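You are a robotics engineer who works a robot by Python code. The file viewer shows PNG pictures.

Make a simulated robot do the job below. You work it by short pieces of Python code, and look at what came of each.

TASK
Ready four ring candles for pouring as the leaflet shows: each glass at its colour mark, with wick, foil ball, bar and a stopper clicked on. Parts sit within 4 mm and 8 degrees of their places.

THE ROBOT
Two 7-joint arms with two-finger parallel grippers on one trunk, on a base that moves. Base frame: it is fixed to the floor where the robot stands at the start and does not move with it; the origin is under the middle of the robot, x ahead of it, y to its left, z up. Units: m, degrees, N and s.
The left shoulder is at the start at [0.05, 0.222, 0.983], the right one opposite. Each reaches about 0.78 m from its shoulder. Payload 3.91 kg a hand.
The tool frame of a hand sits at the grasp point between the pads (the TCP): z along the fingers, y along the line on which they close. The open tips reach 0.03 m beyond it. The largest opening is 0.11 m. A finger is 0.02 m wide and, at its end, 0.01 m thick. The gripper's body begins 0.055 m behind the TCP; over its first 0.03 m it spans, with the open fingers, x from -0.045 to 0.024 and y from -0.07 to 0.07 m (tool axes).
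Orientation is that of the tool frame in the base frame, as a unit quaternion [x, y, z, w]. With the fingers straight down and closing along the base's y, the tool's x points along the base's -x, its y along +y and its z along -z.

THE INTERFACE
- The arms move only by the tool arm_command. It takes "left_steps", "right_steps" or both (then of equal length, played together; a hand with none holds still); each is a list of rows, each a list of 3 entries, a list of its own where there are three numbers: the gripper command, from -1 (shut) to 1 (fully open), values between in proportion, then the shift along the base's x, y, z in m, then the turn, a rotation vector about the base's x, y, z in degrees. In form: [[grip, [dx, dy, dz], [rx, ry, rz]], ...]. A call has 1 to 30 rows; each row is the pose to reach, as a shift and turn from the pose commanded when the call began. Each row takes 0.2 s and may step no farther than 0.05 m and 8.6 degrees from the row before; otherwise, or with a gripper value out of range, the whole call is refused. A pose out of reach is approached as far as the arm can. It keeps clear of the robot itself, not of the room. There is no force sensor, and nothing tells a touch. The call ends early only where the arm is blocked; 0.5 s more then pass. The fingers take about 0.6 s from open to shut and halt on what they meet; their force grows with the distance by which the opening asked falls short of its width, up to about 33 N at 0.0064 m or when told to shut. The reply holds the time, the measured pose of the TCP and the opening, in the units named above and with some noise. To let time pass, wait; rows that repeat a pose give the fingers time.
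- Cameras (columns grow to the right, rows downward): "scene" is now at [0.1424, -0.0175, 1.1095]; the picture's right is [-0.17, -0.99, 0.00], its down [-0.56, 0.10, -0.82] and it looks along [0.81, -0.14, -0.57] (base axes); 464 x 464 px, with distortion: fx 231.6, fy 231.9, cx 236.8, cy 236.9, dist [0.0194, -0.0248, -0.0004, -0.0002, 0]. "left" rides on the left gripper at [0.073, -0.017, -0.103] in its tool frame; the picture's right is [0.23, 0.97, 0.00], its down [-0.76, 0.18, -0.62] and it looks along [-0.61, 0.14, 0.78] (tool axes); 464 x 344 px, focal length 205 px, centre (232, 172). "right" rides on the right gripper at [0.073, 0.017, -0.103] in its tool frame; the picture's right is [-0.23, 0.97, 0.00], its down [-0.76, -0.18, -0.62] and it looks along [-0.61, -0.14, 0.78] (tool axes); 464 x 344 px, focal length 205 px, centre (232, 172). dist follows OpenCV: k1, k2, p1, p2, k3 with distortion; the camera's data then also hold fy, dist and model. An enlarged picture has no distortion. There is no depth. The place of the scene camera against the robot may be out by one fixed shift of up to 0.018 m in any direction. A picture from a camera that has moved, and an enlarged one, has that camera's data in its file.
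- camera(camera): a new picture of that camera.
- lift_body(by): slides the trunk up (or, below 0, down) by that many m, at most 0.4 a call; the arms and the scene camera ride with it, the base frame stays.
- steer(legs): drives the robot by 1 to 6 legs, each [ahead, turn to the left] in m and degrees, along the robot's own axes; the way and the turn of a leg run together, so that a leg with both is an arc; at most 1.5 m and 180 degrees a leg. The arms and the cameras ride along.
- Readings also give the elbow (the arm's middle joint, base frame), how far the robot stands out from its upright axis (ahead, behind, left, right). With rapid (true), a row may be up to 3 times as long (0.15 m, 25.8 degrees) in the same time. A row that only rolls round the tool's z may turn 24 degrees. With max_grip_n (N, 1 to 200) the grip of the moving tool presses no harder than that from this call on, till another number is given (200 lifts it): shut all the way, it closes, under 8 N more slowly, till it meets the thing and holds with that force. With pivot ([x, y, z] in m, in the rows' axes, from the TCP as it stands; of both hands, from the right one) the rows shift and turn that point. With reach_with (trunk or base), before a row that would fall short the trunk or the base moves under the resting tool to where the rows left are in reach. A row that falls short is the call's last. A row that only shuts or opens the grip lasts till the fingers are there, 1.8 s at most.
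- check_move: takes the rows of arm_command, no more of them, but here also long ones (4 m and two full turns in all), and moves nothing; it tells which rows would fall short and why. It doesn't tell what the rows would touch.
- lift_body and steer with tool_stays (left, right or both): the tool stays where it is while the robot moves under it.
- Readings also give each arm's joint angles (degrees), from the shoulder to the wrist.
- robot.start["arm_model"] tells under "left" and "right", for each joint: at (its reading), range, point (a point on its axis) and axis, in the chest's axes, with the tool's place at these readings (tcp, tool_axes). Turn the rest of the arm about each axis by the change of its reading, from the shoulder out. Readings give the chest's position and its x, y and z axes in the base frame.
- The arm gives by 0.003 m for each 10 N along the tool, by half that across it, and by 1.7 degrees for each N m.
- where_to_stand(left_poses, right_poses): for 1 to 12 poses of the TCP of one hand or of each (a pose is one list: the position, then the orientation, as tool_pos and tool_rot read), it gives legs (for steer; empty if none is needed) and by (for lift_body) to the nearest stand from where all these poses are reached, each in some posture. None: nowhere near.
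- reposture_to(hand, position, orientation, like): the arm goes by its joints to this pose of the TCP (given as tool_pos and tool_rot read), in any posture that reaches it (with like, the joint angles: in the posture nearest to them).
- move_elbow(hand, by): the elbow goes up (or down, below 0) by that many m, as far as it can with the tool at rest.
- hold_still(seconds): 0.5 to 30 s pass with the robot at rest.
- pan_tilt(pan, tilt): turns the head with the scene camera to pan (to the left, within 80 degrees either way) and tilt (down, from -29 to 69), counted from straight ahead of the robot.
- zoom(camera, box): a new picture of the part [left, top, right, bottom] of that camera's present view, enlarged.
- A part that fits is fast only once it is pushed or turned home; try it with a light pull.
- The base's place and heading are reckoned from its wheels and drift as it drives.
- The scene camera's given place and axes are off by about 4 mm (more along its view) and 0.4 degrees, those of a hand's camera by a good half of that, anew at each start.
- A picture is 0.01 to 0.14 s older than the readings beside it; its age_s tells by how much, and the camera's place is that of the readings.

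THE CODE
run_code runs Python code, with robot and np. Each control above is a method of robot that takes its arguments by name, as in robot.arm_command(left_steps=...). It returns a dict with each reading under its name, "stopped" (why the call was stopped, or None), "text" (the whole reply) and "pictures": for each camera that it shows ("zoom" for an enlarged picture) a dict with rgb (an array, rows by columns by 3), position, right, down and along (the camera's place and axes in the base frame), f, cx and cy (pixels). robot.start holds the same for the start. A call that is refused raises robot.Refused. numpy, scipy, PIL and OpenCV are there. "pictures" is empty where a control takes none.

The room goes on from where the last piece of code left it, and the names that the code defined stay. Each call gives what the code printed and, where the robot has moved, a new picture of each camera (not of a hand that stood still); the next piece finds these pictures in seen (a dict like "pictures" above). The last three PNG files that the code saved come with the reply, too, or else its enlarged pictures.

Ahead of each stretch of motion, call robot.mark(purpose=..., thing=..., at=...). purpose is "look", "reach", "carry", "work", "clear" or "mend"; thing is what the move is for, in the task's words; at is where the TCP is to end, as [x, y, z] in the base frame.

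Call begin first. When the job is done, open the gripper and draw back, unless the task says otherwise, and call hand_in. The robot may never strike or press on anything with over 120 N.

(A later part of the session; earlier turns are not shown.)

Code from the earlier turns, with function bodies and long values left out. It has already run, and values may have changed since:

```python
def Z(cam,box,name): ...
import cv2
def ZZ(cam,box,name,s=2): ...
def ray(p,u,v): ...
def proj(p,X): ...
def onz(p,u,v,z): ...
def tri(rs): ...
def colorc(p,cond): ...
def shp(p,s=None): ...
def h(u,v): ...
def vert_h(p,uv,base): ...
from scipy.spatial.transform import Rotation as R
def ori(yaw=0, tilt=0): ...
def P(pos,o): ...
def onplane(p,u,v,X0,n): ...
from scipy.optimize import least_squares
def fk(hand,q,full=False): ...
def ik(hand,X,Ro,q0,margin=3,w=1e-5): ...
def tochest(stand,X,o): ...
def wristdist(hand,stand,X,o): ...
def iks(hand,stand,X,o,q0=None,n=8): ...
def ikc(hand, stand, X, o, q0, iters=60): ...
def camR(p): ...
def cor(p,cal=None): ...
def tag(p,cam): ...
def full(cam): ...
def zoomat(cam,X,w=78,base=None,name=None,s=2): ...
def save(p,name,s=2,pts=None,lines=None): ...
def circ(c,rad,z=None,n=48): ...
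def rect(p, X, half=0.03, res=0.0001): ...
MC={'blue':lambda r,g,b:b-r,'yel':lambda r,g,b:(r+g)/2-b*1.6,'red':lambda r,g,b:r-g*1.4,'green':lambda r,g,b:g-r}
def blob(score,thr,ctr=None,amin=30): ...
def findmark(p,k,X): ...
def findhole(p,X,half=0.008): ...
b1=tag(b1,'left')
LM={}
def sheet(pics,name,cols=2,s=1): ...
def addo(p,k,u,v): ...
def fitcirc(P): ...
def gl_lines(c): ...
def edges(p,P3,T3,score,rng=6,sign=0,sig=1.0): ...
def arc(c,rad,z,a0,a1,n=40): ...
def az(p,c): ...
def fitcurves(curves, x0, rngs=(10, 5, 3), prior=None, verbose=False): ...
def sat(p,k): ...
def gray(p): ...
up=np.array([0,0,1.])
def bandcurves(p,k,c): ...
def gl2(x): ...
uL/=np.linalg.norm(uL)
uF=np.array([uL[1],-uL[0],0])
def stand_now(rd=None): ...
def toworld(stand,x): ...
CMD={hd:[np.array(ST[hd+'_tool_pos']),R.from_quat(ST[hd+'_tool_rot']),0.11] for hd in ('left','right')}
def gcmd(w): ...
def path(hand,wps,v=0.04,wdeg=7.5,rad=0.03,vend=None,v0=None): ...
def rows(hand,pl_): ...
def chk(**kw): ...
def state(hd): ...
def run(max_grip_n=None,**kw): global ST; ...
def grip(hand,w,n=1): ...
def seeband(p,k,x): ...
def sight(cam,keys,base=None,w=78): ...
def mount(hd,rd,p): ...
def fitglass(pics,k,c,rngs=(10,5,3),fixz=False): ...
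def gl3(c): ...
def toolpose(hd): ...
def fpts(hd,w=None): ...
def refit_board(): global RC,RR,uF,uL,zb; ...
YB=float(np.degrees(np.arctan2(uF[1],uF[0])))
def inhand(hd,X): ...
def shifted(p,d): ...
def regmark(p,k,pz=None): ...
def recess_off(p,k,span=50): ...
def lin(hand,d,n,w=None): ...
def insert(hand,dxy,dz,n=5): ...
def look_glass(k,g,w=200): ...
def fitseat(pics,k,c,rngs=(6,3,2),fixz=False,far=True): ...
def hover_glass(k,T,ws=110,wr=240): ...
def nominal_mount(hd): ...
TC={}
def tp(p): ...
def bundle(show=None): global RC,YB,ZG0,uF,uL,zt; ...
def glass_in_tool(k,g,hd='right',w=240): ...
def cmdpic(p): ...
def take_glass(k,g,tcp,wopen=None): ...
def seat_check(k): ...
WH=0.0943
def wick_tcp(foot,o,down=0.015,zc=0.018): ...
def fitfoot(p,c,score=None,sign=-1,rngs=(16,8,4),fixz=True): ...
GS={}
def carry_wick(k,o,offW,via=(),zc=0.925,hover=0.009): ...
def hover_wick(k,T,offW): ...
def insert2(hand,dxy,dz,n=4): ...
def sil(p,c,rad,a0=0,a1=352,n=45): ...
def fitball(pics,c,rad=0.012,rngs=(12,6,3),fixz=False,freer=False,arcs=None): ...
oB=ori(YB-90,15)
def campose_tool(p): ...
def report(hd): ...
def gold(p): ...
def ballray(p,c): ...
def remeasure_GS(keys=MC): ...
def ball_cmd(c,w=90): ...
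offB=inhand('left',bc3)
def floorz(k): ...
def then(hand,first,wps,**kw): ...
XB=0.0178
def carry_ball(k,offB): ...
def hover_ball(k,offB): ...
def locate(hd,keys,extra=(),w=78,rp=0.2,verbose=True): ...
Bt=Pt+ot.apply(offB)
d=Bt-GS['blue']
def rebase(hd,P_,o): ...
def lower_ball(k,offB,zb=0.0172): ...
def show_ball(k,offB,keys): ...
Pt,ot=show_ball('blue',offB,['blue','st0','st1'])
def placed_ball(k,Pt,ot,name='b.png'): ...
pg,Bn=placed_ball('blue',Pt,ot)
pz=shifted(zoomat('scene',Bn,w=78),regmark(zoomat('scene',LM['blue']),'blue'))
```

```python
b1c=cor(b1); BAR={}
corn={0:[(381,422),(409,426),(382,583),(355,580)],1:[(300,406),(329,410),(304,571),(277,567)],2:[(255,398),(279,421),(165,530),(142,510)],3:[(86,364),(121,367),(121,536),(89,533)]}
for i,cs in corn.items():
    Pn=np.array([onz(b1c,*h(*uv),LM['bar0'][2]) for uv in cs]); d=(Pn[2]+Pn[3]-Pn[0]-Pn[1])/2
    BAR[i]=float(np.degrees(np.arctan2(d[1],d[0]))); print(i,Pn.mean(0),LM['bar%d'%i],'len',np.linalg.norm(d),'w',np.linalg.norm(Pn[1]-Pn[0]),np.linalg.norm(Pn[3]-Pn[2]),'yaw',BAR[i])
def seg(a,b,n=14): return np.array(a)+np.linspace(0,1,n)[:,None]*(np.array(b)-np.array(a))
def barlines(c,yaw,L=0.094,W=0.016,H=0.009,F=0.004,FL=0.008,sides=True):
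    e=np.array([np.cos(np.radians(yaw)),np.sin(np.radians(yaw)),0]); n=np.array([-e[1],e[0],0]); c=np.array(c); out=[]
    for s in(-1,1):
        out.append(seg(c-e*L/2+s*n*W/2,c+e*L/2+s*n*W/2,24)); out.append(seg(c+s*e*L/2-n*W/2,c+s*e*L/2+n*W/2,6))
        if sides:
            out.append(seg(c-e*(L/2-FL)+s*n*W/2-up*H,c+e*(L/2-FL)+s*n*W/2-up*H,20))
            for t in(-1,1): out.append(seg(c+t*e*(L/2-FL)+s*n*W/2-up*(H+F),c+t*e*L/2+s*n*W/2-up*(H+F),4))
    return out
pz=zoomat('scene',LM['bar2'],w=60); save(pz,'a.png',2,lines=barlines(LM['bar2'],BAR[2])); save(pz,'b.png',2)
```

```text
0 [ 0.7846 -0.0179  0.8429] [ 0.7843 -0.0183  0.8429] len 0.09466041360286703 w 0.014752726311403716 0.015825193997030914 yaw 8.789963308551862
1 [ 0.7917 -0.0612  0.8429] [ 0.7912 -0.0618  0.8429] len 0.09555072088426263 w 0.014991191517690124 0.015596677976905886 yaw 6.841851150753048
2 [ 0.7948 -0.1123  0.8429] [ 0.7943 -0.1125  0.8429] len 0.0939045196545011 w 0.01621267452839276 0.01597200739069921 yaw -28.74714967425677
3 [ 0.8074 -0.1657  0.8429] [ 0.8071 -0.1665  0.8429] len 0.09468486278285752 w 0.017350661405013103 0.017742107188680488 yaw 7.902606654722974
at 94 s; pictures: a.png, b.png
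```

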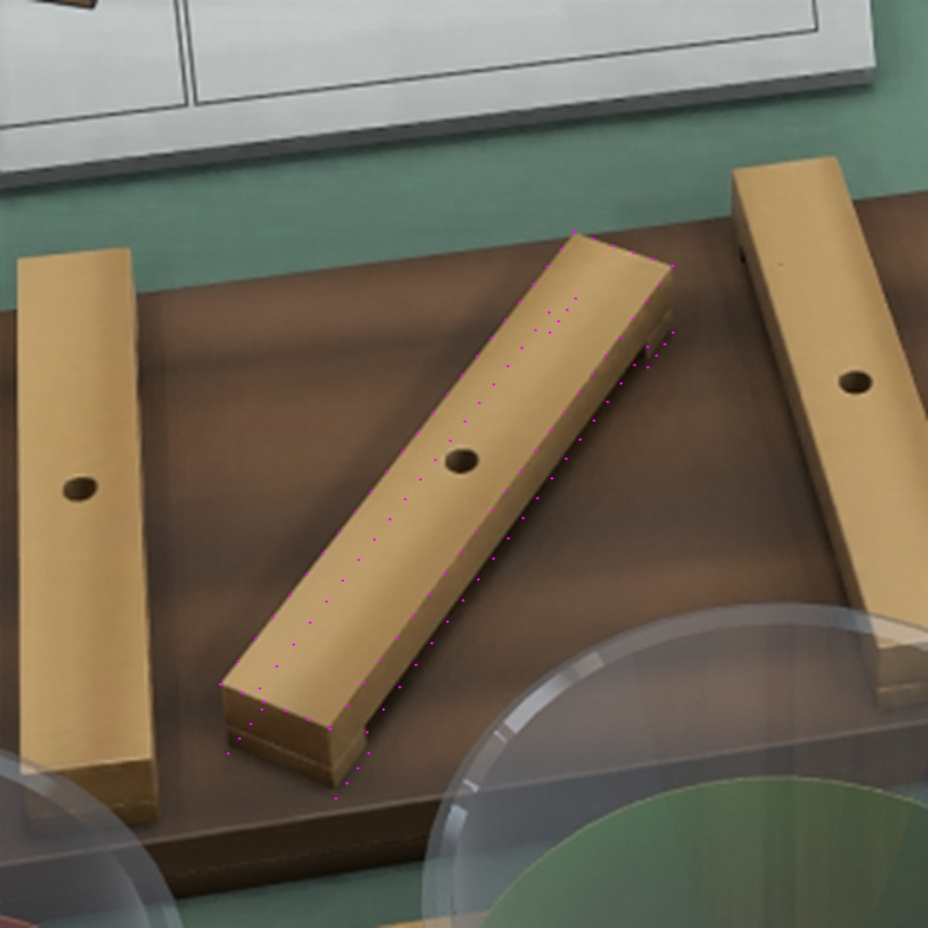

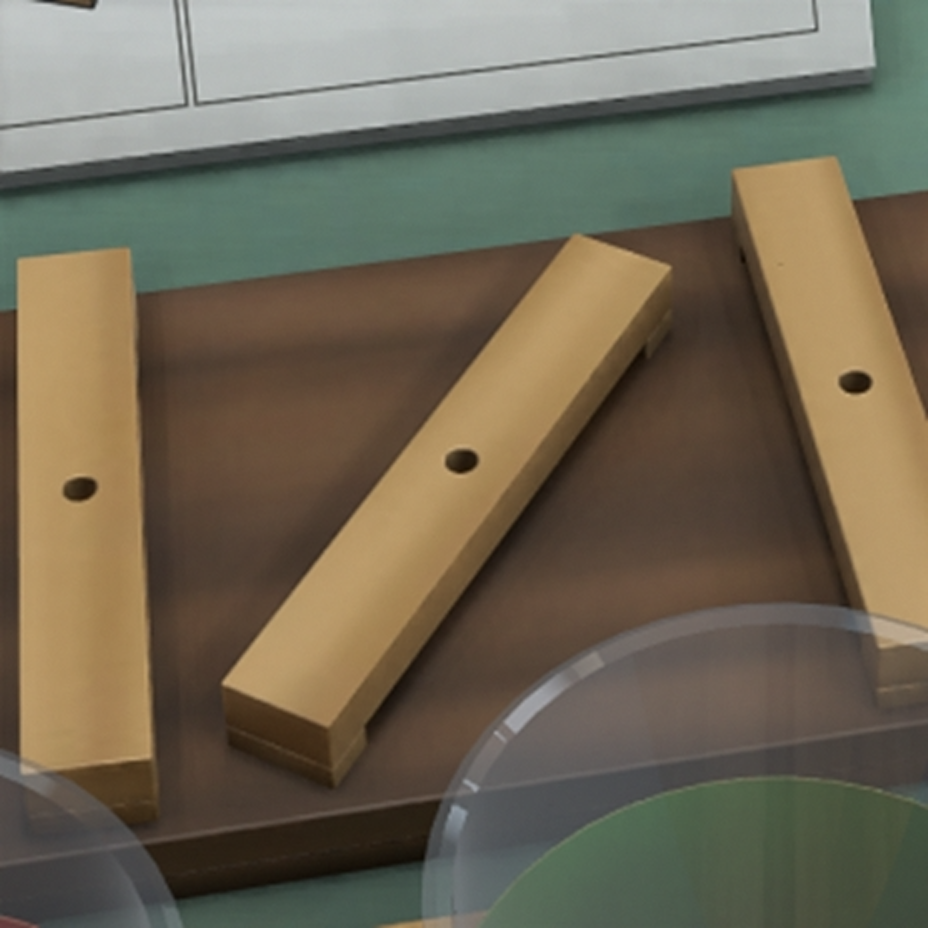

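```python
rebase('left',Pt,ot)
BH=np.array([0.016,0,0.0235])   # bar's hole (top face) in the tool frame
def out_of_glass(hd,dz=0.108):
    c=CMD[hd][0]; return path(hd,[(c+[0,0,dz-0.02],None)],v=0.02,v0=0.005,vend=0.02)
o=ori(BAR[0],0); tb=LM['bar0']-o.apply(BH); pre=tb+[0,0,0.028]
c=CMD['left'][0]
pl_=then('left',out_of_glass('left'),[((c[0],c[1],0.99),None,0.027),((pre[0],pre[1],0.98),o,0.03),(pre,o,0.03)],v=0.035,v0=0.02,vend=0.004,rad=0.02)
chk(left=pl_+[(tb,o,0.03)])
robot.mark(purpose='reach',thing='bar',at=list(map(float,pre)))
run(left=pl_)
Pt,ot=locate('left',['bar0','bar1','st3','st2','bar2'])
keep=list(CMD['left']); rebase('left',Pt,ot)
pb=cmdpic(zoomat('left',LM['bar0'],w=200)); save(pb,'a.png',2,lines=barlines(LM['bar0'],BAR[0],sides=False))
k='blue'; Wt=np.r_[GS[k][:2],floorz(k)+WH]
psz=shifted(zoomat('scene',Wt-[0,0,.045],w=130),regmark(zoomat('scene',LM[k]),k)); save(psz,'b.png',2,pts=[Wt],lines=[sil(psz,Bn,0.0118)[0]])
```

```text
every row is in reach
left t 98.9 [ 0.8017 -0.0174  0.8946] err mm [ 1.6 -1.6  0.2] deg [0.   0.   0.04] grip 0.0289 q [111, 11, -121, 75, 118, -71, 56] chest [0.3035, -0.1291, 1.0738]
skip bar1 2.1
true - cmd [ 0.1 -1.7  0.3] [ 0.03 -0.04 -0.07] res [-0.   0.6 -0.  -0.1  0.  -0.1  0.  -0.2]
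scene mark off [0. 0. 0.] 686
at 99 s; pictures: scene, left, a.png, b.png
```

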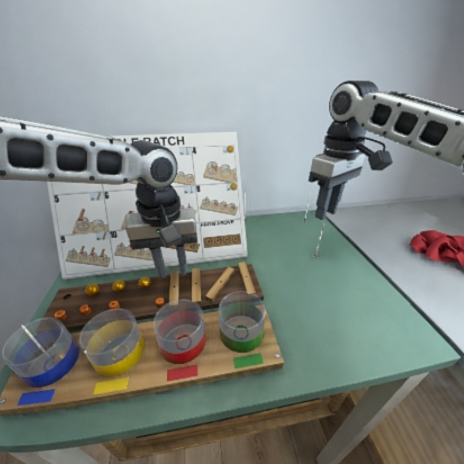

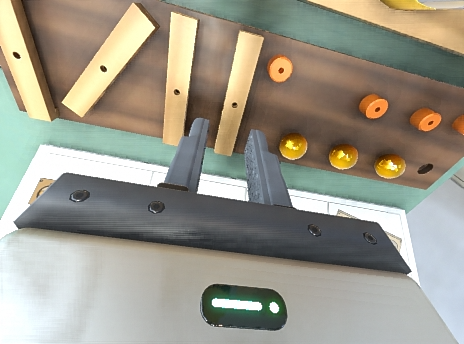

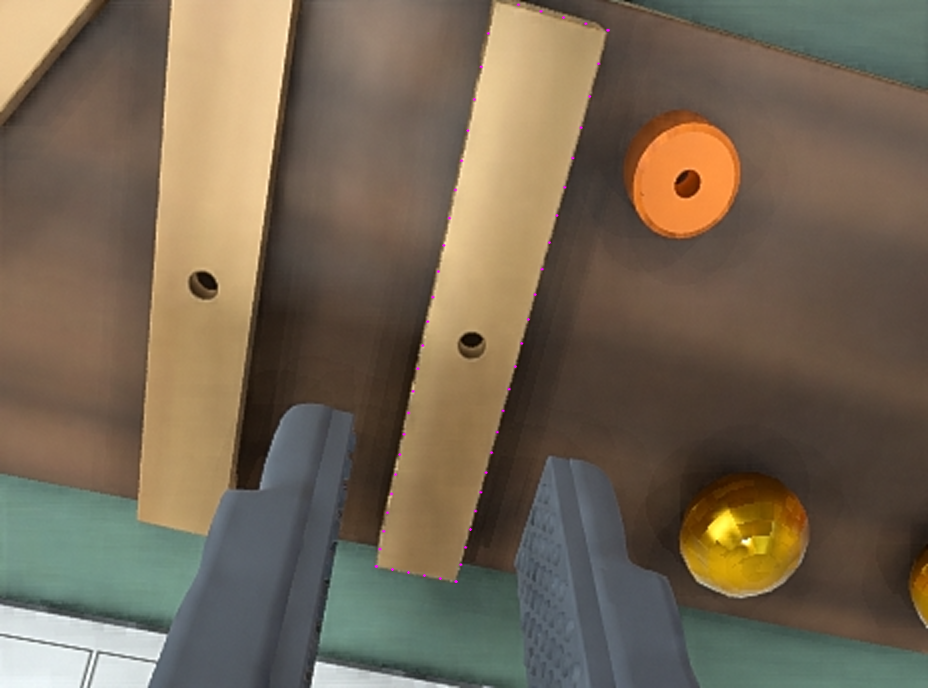

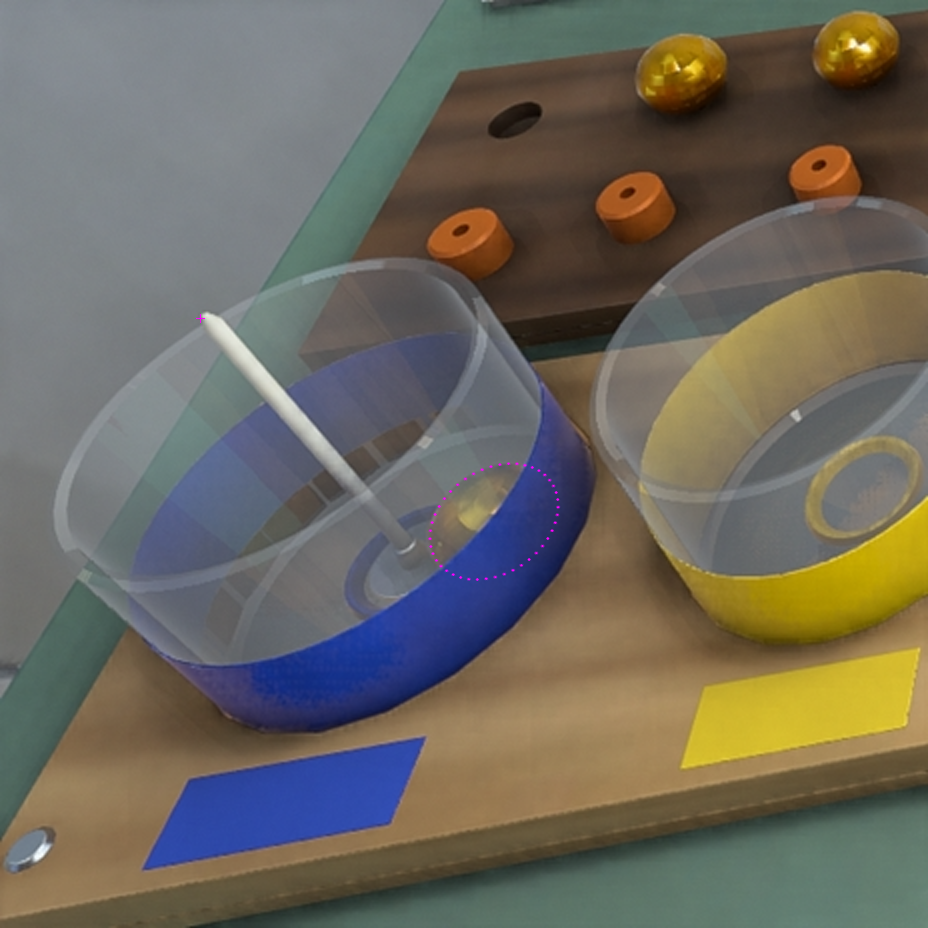

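```python
def findhole(p,X,half=0.008,rad=None):
    im,PX=rect(p,X,half,0.0001); sc=cv2.GaussianBlur(im[...,0].astype(np.float32),(0,0),1.2)
    best=None
    for rr in ([rad] if rad else (0.0018,0.0021)):
        n=int(rr*1e4)+6; yy,xx=np.mgrid[-n:n+1,-n:n+1]; d=np.hypot(xx,yy)-rr*1e4
        ko=((d>0.5)&(d<3)).astype(np.float32); ki=((d<-0.5)&(d>-3)).astype(np.float32)
        resp=cv2.filter2D(sc,-1,ko/ko.sum()-ki/ki.sum()); m=resp[n:-n,n:-n]; i,j=np.unravel_index(m.argmax(),m.shape)
        if best is None or m.max()>best[0]: best=(m.max(),PX[i+n,j+n],rr)
    if best[0]<12: return None,0
    f=p['rgb'][...,0].astype(float)
    x=fitcurves([(p,lambda y:arc(y,y[2],X[2],0,350,36),f,+1)],[best[1][0],best[1][1],best[2]],rngs=(3,2))
    return np.array([x[0],x[1],X[2]]),x[2]*2000
def fitbar(p,c,yaw,span=(-0.045,0.045),sides=(-1,1)):
    f=p['rgb'].astype(float).mean(2)
    def side(y,s):
        e=np.array([np.cos(y[1]*10),np.sin(y[1]*10),0]); n=np.array([-e[1],e[0],0]); c_=np.array(c)+n*(y[0]+s*0.008)
        return seg(c_+e*span[0],c_+e*span[1],30),np.tile(n*s,(30,1))
    x=fitcurves([(p,lambda y,s=s:side(y,s),f,-1) for s in sides],[0,np.radians(yaw)/10],rngs=(5,3),verbose=True); return x[0],np.degrees(x[1]*10)
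CMD['left']=keep
Pt,ot=locate('left',['bar0','bar1','st3','st2','bar2','bar3','st1']); rebase('left',Pt,ot)
pb=cmdpic(zoomat('left',LM['bar0'],w=200)); print(fitbar(pb,LM['bar0'],BAR[0])); BAR[0]=fitbar(pb,LM['bar0'],BAR[0])[1]
for i in (1,2,3):
    p_=cmdpic(zoomat('left',LM['bar%d'%i],w=200)); dd,yy=fitbar(p_,LM['bar%d'%i],BAR[i]); print(i,dd,yy,BAR[i])
o=ori(BAR[0],0); tb=LM['bar0']-o.apply(BH)
robot.mark(purpose='reach',thing='bar',at=list(map(float,tb)))
run(left=path('left',[(tb,o,0.028)],v=0.012,vend=0.003))
Pt,ot=locate('left',['bar0','bar1','st3','st2','bar2']); print('hole in tool',ot.inv().apply(LM['bar0']-Pt)*1000)
save(zoomat('left',LM['bar0'],w=200),'a.png',2)
```

```text
true - cmd [-0.  -1.8  0.1] [ 0.06 -0.01 -0.08] res [ 0.  -0.1  0.  -0.  -0.  -0.  -0.   0.  -0.  -0.  -0.   0.   0.   0. ]
med px 0.28 60
(np.float64(-0.00019708540283028982), np.float64(8.577888805348508))
med px 0.28 60
med px 0.24 55
1 -1.890436737945735e-05 6.783055518666097 6.841851150753048
med px 0.46 60
2 -0.0001513402218842902 -28.975581784349693 -28.74714967425677
med px 0.06 40
3 -0.00013694503124634524 8.73678639694163 7.902606654722974
left t 100.0 [ 0.7998 -0.0148  0.8671] err mm [-0.3  1.1  0.7] deg [-0.11 -0.01  0.25] grip 0.0289 q [108, 11, -122, 75, 116, -68, 56] chest [0.3035, -0.1291, 1.0738]
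true - cmd [-0.1  0.8 -0.2] [ 0.02 -0.09  0.13] res [-0.   1.8 -0.  -0.2 -0.  -0.1  0.  -0.1  0.1 -0.1]
hole in tool [16.0617 -0.8031 23.242 ]
at 100 s; pictures: scene, left, a.png
```

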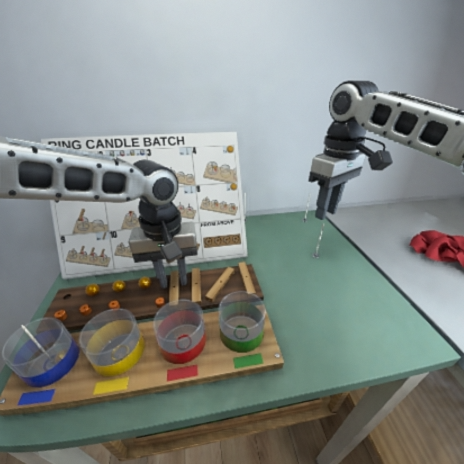

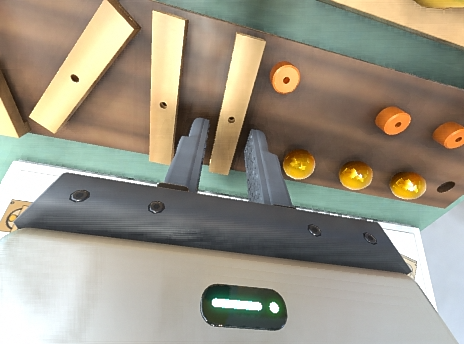

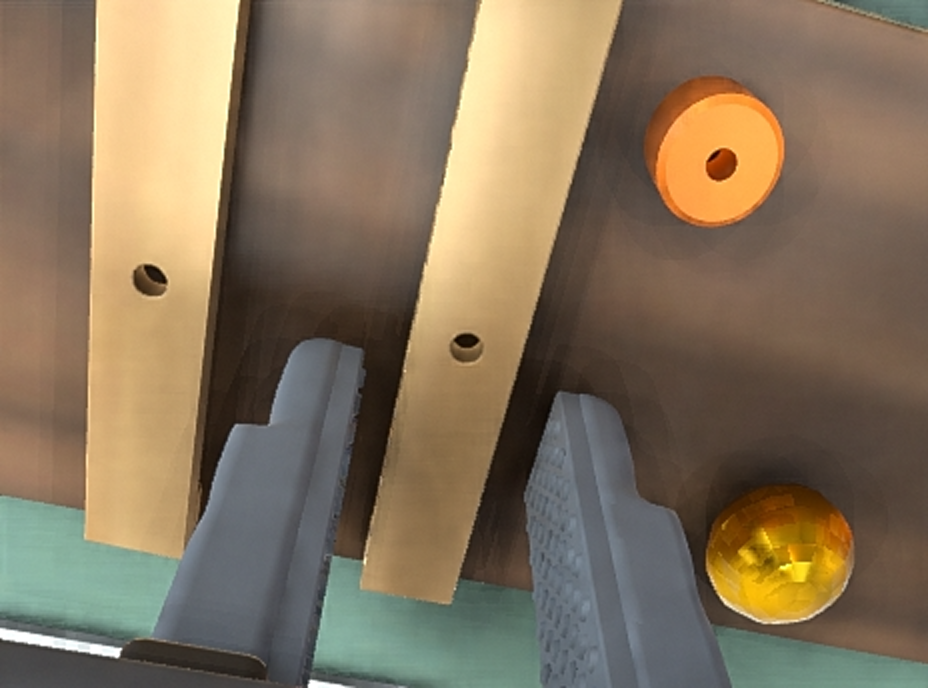

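```python
def findhole(p,X,half=0.008,rad=None,ret_r=True):
    im,PX=rect(p,X,half,0.0001); n0=im.shape[0]//2; G=im[...,1].astype(np.float32)
    ref=np.percentile(G[n0-45:n0+45,n0-45:n0+45],65)
    sc=cv2.GaussianBlur(np.clip(G/ref,0.72,1.03),(0,0),1.2)
    best=None
    for rr in ([rad] if rad else (0.0018,0.0021)):
        n=int(rr*1e4)+6; yy,xx=np.mgrid[-n:n+1,-n:n+1]; d=np.hypot(xx,yy)-rr*1e4
        ko=((d>0.5)&(d<3)).astype(np.float32); ki=((d<-0.5)&(d>-3)).astype(np.float32)
        resp=cv2.filter2D(sc,-1,ko/ko.sum()-ki/ki.sum()); m=resp[n:-n,n:-n]; i,j=np.unravel_index(m.argmax(),m.shape)
        if best is None or m.max()>best[0]: best=(m.max(),PX[i+n,j+n],rr)
    if best[0]<0.08: return None,0
    f=np.clip(p['rgb'][...,1].astype(float)/ref,0.72,1.03)*100
    x=fitcurves([(p,lambda y:arc(y,y[2],X[2],0,350,36),f,+1)],[best[1][0],best[1][1],best[2]],rngs=(3,2))
    return np.array([x[0],x[1],X[2]]),x[2]*2000
run(left=grip('left',0.0),max_grip_n=15)
Pt,ot=locate('left',['bar1','st3','st2','bar2','st1']); rebase('left',Pt,ot)
pb=cmdpic(zoomat('left',LM['bar0'],w=78)); Hh,sz=findhole(pb,LM['bar0']); offH=inhand('left',Hh); print((Hh-LM['bar0'])*1000,sz,'in tool',offH*1000)
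save(pb,'a.png',2,lines=[circ(Hh,0.0021,n=24)])
pb2=cmdpic(zoomat('left',LM['bar0'],w=240)); print(fitbar(pb2,Hh,BAR[0],span=(-0.045,0.003)))
```

```text
left t 101.2 [ 0.7997 -0.015   0.8671] err mm [-0.4  0.9  0.7] deg [-0.    0.    0.25] grip 0.015 q [108, 11, -122, 75, 116, -68, 56] chest [0.3035, -0.1291, 1.0738]
skip bar2 4.8
true - cmd [-0.3  0.6 -0.3] [ 0.03 -0.06  0.15] res [ 0.1 -0.  -0.1 -0.  -0.   0.   0.   0. ]
[-0.0651  0.5336  0.    ] 4.668994187605053 in tool [15.8069 -0.0588 23.1785]
med px 0.23 60
(np.float64(-8.807604285188139e-05), np.float64(8.79207968813923))
at 101 s; pictures: scene, left, a.png
```

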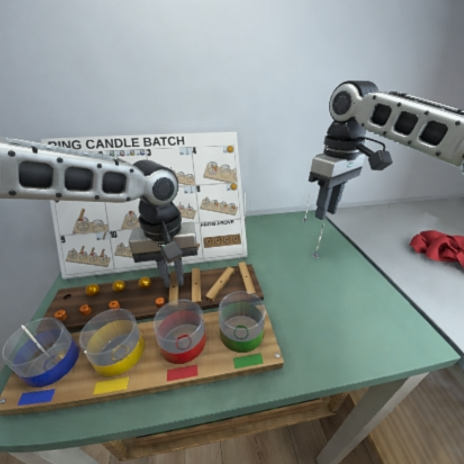

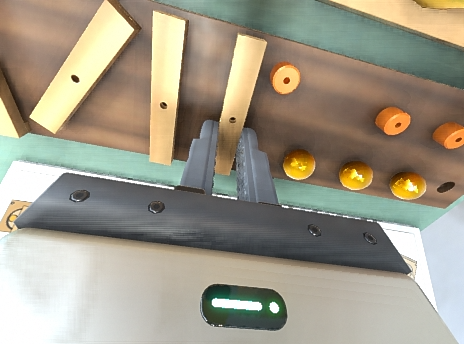

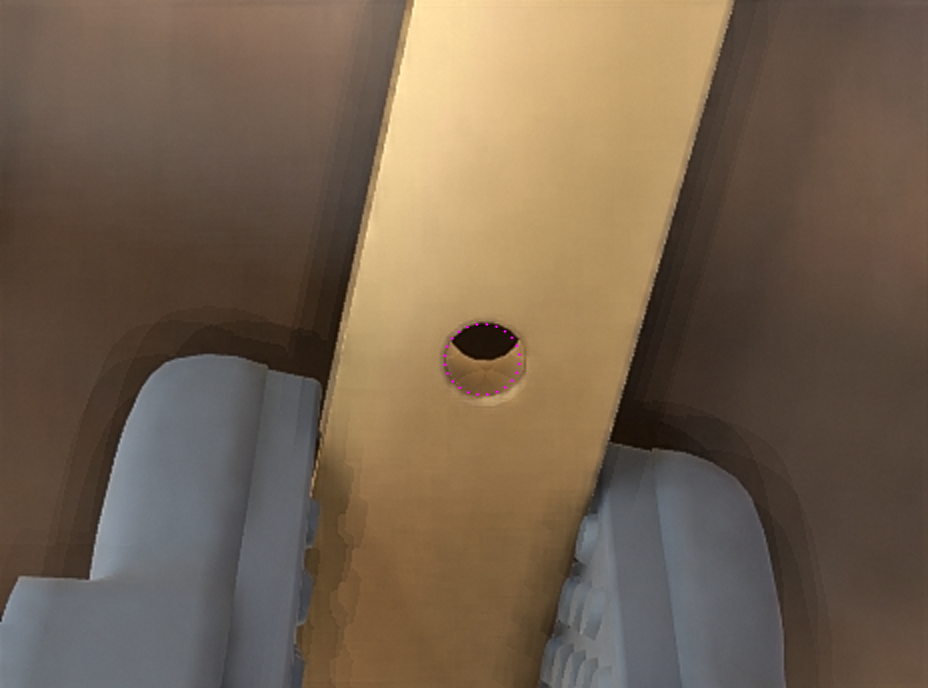

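```python
offH=offH+np.array([-0.0002,0.0001,0])
def stemcurves(p,z0,z1,zlo,zhi,score=None,sign=-1,n=24):
    sc=gray(p) if score is None else score
    def side(y,s):
        zs=np.linspace(z0,z1,n); t=(zs-zlo)/(zhi-zlo); A=np.c_[y[0]+(1-t)*y[2],y[1]+(1-t)*y[3],zs]
        d=A[n//2]-cor(p)['position']; e=np.cross(d,up); e/=np.linalg.norm(e)
        return A+s*e*y[4],np.tile(s*e,(n,1))
    return [(p,lambda y,s=s:side(y,s),sc,sign) for s in (-1,1)]
def fitstem(views,c,zlo,zhi,rngs=(8,5,3),lean=0.0006):
    cs=sum([stemcurves(p,z0,z1,zlo,zhi,sign=sg) for p,z0,z1,sg in views],[])
    return fitcurves(cs,[c[0],c[1],0,0,0.0015],rngs=rngs,prior=[0.01,0.01,lean,lean,0.0005],verbose=True)
def stemlines(x,zlo,zhi): return [seg([x[0]+x[2],x[1]+x[3],zlo],[x[0],x[1],zhi],30)]
k='blue'; zl=floorz(k); zh=zl+WH; Wt=np.r_[GS[k][:2],zh]
psw=shifted(zoomat('scene',Wt-[0,0,.035],w=78),regmark(zoomat('scene',LM[k]),k))
x=fitstem([(psw,zl+0.04,zh-0.005,-1),(pg,zl+0.008,zl+0.06,0)],Wt+[0.0003,-0.0005,0],zl,zh); print(((x[:2]-GS[k][:2])*1000).round(2),x[2:]*1000)
WK={k:np.array([x[0],x[1],zh])}
save(psw,'a.png',2,lines=stemlines(x,zl,zh)); save(pg,'b.png',2,lines=stemlines(x,zl,zh)+[circ([x[0]+x[2],x[1]+x[3],zl+.001],0.009,n=24)])
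```

```text
scene mark off [-0.   0.1  0. ] 686
med px 0.09 76
[ 0.71 -0.36] [-0.0478 -0.2048  1.4901]
at 101 s; pictures: a.png, b.png
```

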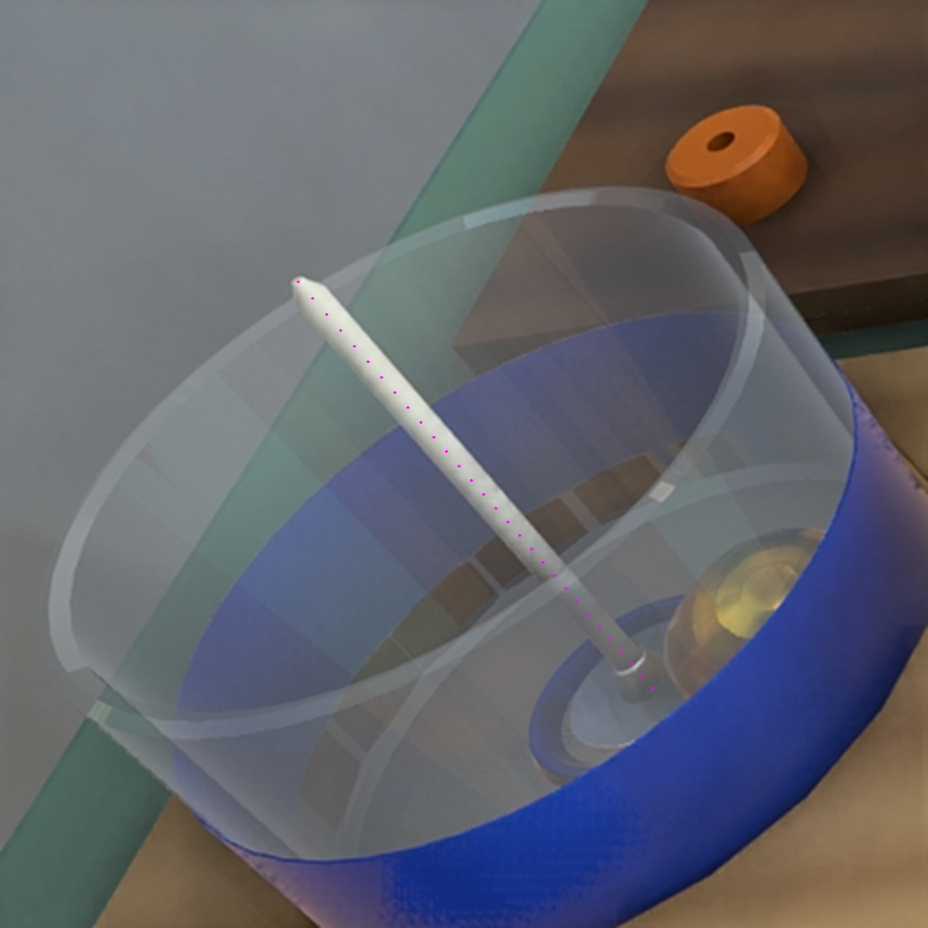

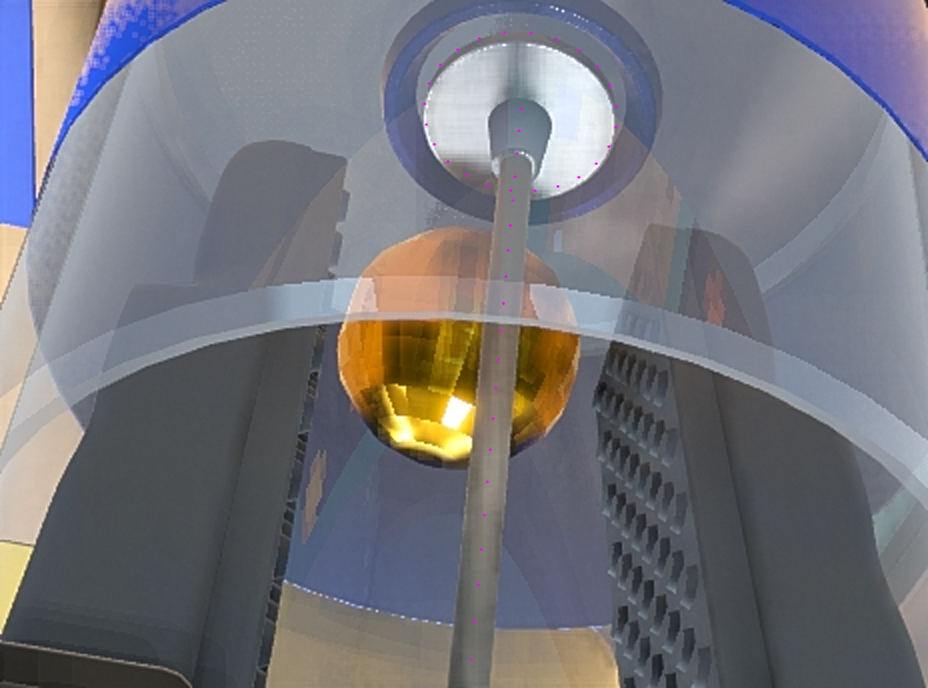

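```python
def rimz(k): return GS[k][2]+0.0467
def carry_bar(hd,k,offH,dyaw=0,via=()):
    o=ori(YB+dyaw,0); T=WK[k]+[0,0,0.012]; tcp=T-o.apply(offH); c=CMD[hd][0]; zc=tcp[2]+0.03
    pl_=path(hd,[((c[0],c[1],zc),None)]+list(via)+[((tcp[0],tcp[1],zc),o),(tcp,o)],v=0.035,rad=0.02,vend=0.002,v0=0.008)
    pl_+=pl_[-1:]
    chk(**{hd:pl_+[(tcp-[0,0,.036],o,0)]})
    robot.mark(purpose='carry',thing='bar',at=list(map(float,tcp-[0,0,.036])))
    run(**{hd:pl_})
def hover_bar(hd,k,offH,keys):
    Pt,ot=locate(hd,keys); rebase(hd,Pt,ot); Hh=Pt+ot.apply(offH)
    ph=cmdpic(zoomat(hd,Hh,w=78)); H2,sz=findhole(ph,Hh,half=0.006); print('hole seen - expected',None if H2 is None else ((H2-Hh)*1000).round(2),round(sz,2))
    save(ph,'a.png',2,lines=[circ(Hh,0.0023,n=24)],pts=[WK[k]])
    psz=shifted(zoomat('scene',Hh-[0,0,.015],w=78),regmark(zoomat('scene',LM[k]),k)); H3,sz=findhole(psz,Hh,half=0.006); print('scene hole - expected',None if H3 is None else ((H3-Hh)*1000).round(2),round(sz,2))
    yaw=np.degrees(np.arctan2(*(-ot.as_matrix()[:2,0])[::-1]))
    save(psz,'b.png',2,lines=[circ(Hh,0.0023,n=24),seg(WK[k]-[0,0,.05],WK[k],20)]+barlines(Hh,yaw,H=0.008,F=0.003,FL=0.009))
    print('hole - wick tip',((Hh-WK[k])*1000).round(2),'yaw',round(yaw,2),'above seat',round((Hh[2]-rimz(k)-0.008)*1000,1)); return Hh,H2,H3
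carry_bar('left','blue',offH)
Hh,H2,H3=hover_bar('left','blue',offH,['blue','yel','st0','st1','st2'])
```

```text
every row is in reach
left t 104.1 [0.6602 0.145  0.9603] err mm [1.  0.2 0.1] deg [-0.11 -0.01 -0.16] grip 0.015 q [130, 52, -124, 116, 111, -80, 55] chest [0.3035, -0.1291, 1.0737]
skip st0 0
skip st1 0
true - cmd [-0.2  0.2  0.1] [-0.04  0.02 -0.24] res [ 0.1  0.  -0.1 -0. ]
hole seen - expected [-0.27 -0.1   0.  ] 4.65
scene mark off [0.  0.1 0. ] 684
scene hole - expected [-0.54 -0.15  0.  ] 4.52
hole - wick tip [-0.25  0.3  12.15] yaw 7.72 above seat 35.5
at 104 s; pictures: scene, left, a.png, b.png
```

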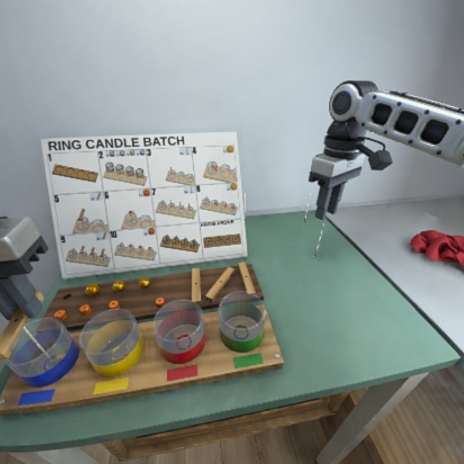

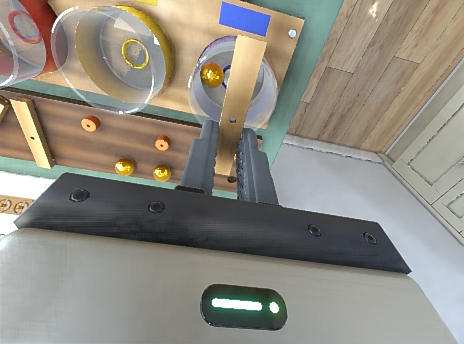

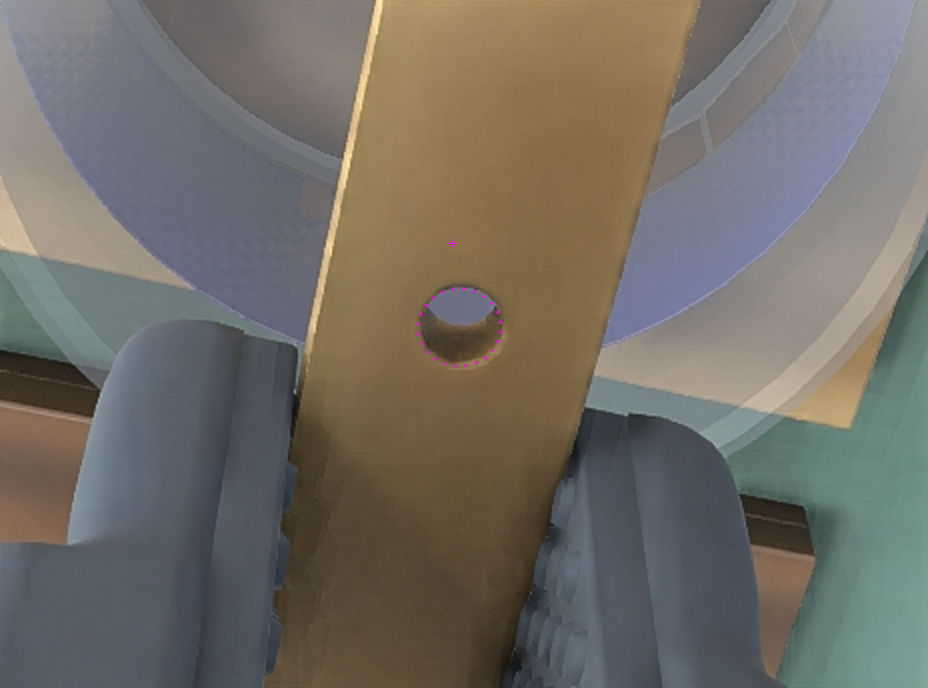

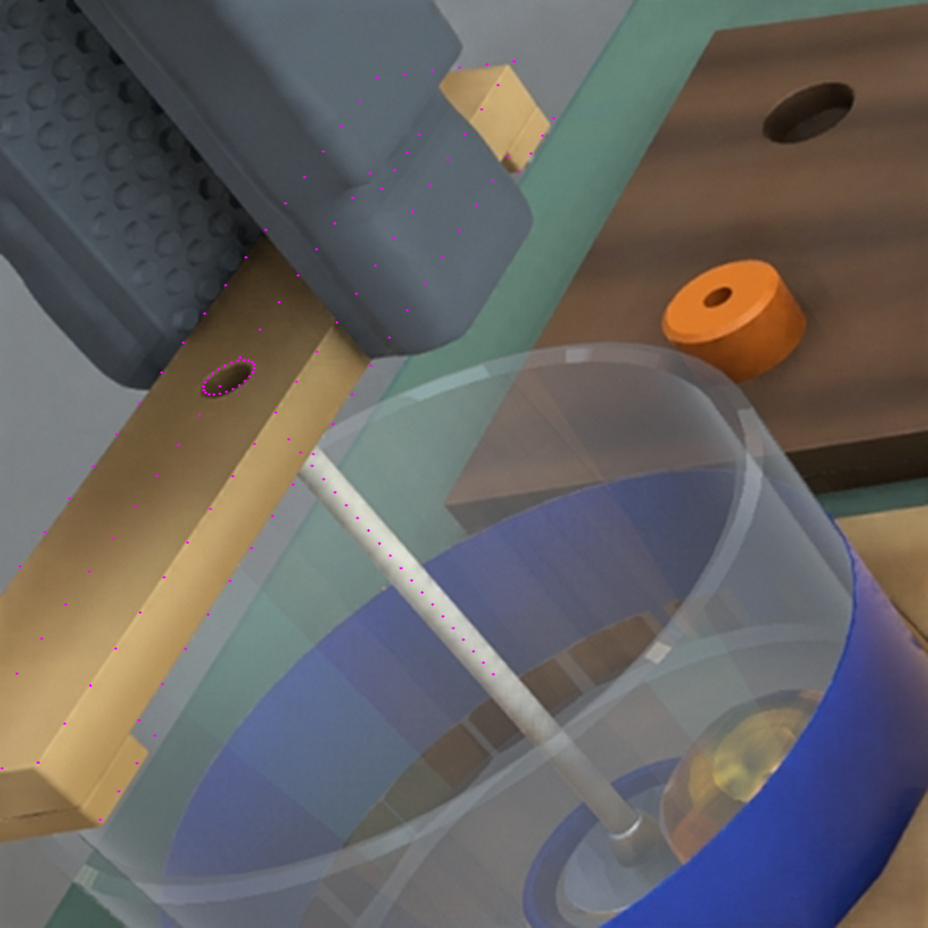

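```python
def down(hd,dxy,dz,step=0.005):
    p,o,g_=CMD[hd]; n=int(np.ceil(abs(dz)/step))+2
    fr=np.interp(np.arange(1,n+1),[0,1,2,n-1,n],[0,0.001/abs(dz),0.004/abs(dz),1-0.0015/abs(dz),1])
    return [(p+[dxy[0],dxy[1],dz*f],o,g_) for f in fr]
run(left=down('left',(0.0002,0),-0.0352))
Hh,H2,H3=hover_bar('left','blue',offH,['blue','yel','st0','st1','st2'])
```

```text
left t 106.4 [0.6586 0.1453 0.9258] err mm [-0.5  0.3  0.7] deg [ 0.04 -0.02  0.08] grip 0.015 q [124, 54, -122, 117, 106, -78, 57] chest [0.3034, -0.1291, 1.0744]
skip st1 0
true - cmd [-0.  -0.2  0.8] [ 0.   -0.04 -0.05] res [ 0.  0. -0.  0. -0. -0.]
hole seen - expected None 0
scene mark off [0.  0.3 0. ] 683
scene hole - expected None 0
hole - wick tip [ -0.07   0.13 -22.29] yaw 7.67 above seat 1.1
at 106 s; pictures: scene, left, a.png, b.png
```

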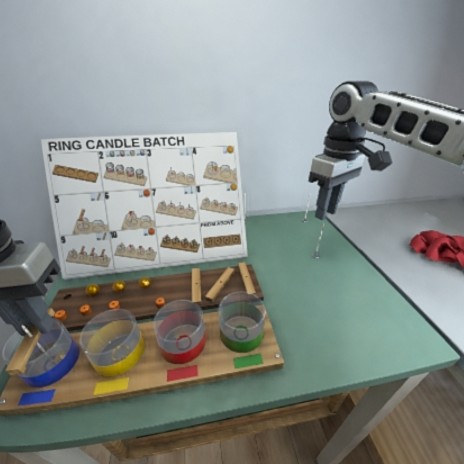

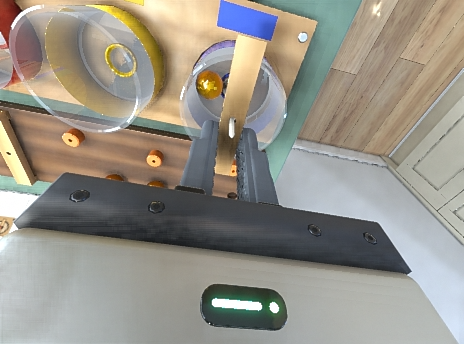

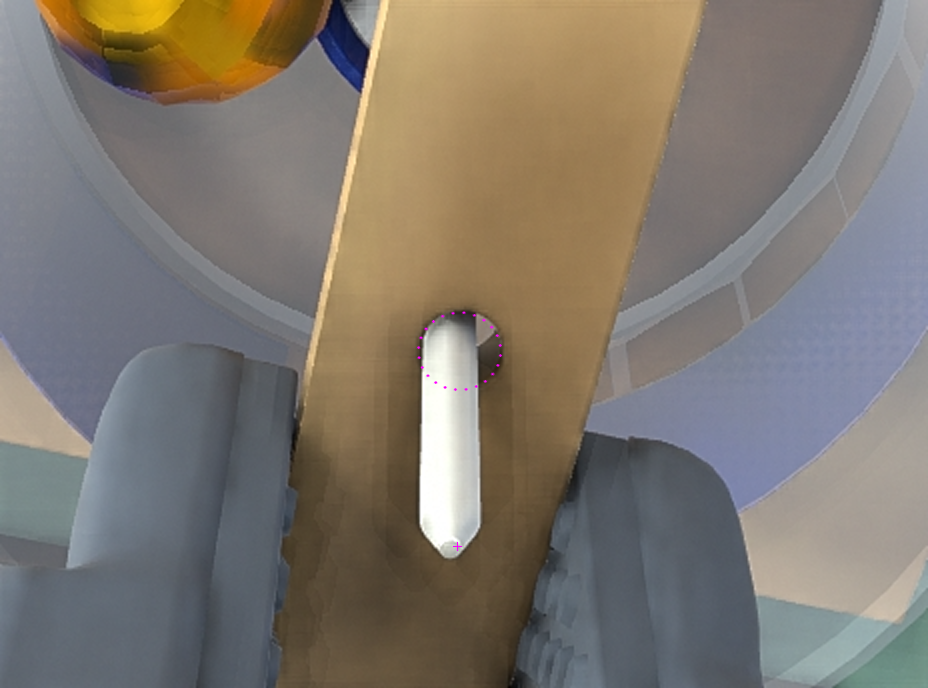

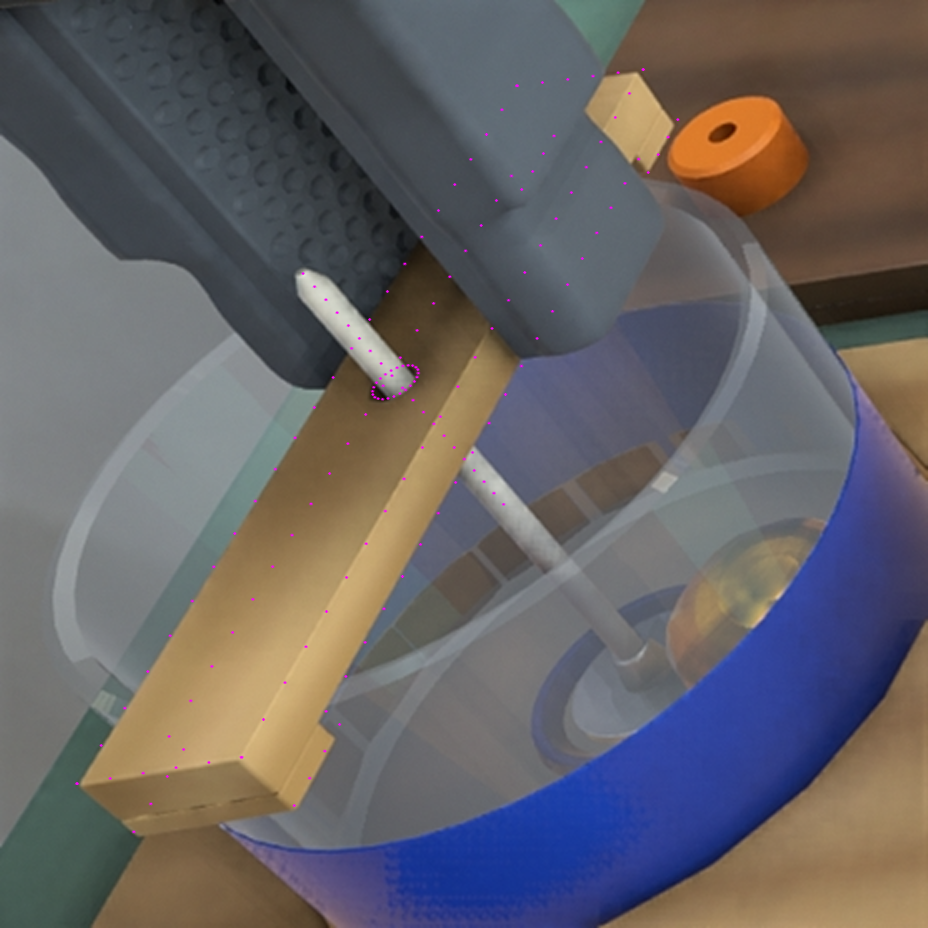

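```python
Bn=np.r_[GS['blue'][:2],floorz('blue')+0.012]-uL*0.0215
pb=cmdpic(zoomat('left',Bn,w=78)); x=fitball([pb],Bn,rad=0.0118,fixz=True,rngs=(20,10,5)); print('ball - place',((x[:3]-Bn)*1000).round(1)); save(pb,'c.png',2,lines=[sil(pb,x,x[3])[0]])
SH=np.array([0,0,0.0215])   # stopper's top centre in the tool frame
c=CMD['left'][0]
robot.mark(purpose='clear',thing='bar',at=[c[0],c[1],0.975])
run(left=grip('left',0.027,2))
o=ori(YB,0); tb=LM['st0']-o.apply(SH); pre=tb+[0,0,0.026]
pl_=path('left',[((c[0],c[1],0.975),None,0.027),((pre[0],pre[1],0.97),o,0.028),(pre,o,0.028)],v=0.025,v0=0.006,vend=0.003,rad=0.015)
chk(left=pl_+[(tb,o,0.028)])
robot.mark(purpose='reach',thing='stopper',at=list(map(float,pre)))
run(left=pl_)
Pt,ot=locate('left',['st0','st1','st2','st3']); rebase('left',Pt,ot)
ps_=cmdpic(zoomat('left',LM['st0'],w=100)); save(ps_,'a.png',2,lines=[circ(LM['st0'],0.008,LM['st0'][2]-.001),circ(LM['st0'],0.008,LM['st0'][2]-.011)])
k='blue'; Hs=np.r_[GS[k][:2],rimz(k)+0.008]
psz=shifted(zoomat('scene',Hs,w=110),regmark(zoomat('scene',LM[k]),k)); save(psz,'b.png',2,lines=barlines(Hs,YB,H=0.008,F=0.003,FL=0.009)+[circ(LM['st1'],0.008,LM['st0'][2]-.001),circ(LM['st1'],0.008,LM['st0'][2]-.011)],pts=[WK[k]])
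```

```text
med px 0.77 46
ball - place [-0.6  0.3 -0. ]
left t 107.2 [0.6586 0.1453 0.9254] err mm [-0.5  0.4 -0.5] deg [0.03 0.02 0.01] grip 0.0271 q [124, 54, -122, 117, 106, -78, 57] chest [0.3034, -0.1292, 1.0743]
every row is in reach
left t 109.8 [0.7284 0.1754 0.8889] err mm [ 0.9 -0.4 -1.6] deg [-0.24  0.1   0.31] grip 0.0271 q [114, 48, -122, 99, 104, -75, 46] chest [0.3035, -0.1291, 1.0739]
true - cmd [ 0.3  0.2 -1.6] [-0.07  0.07  0.19] res [ 0. -0. -0. -0.  0.  0.]
scene mark off [-0.   0.3  0. ] 682
at 110 s; pictures: scene, left, c.png, a.png, b.png
```

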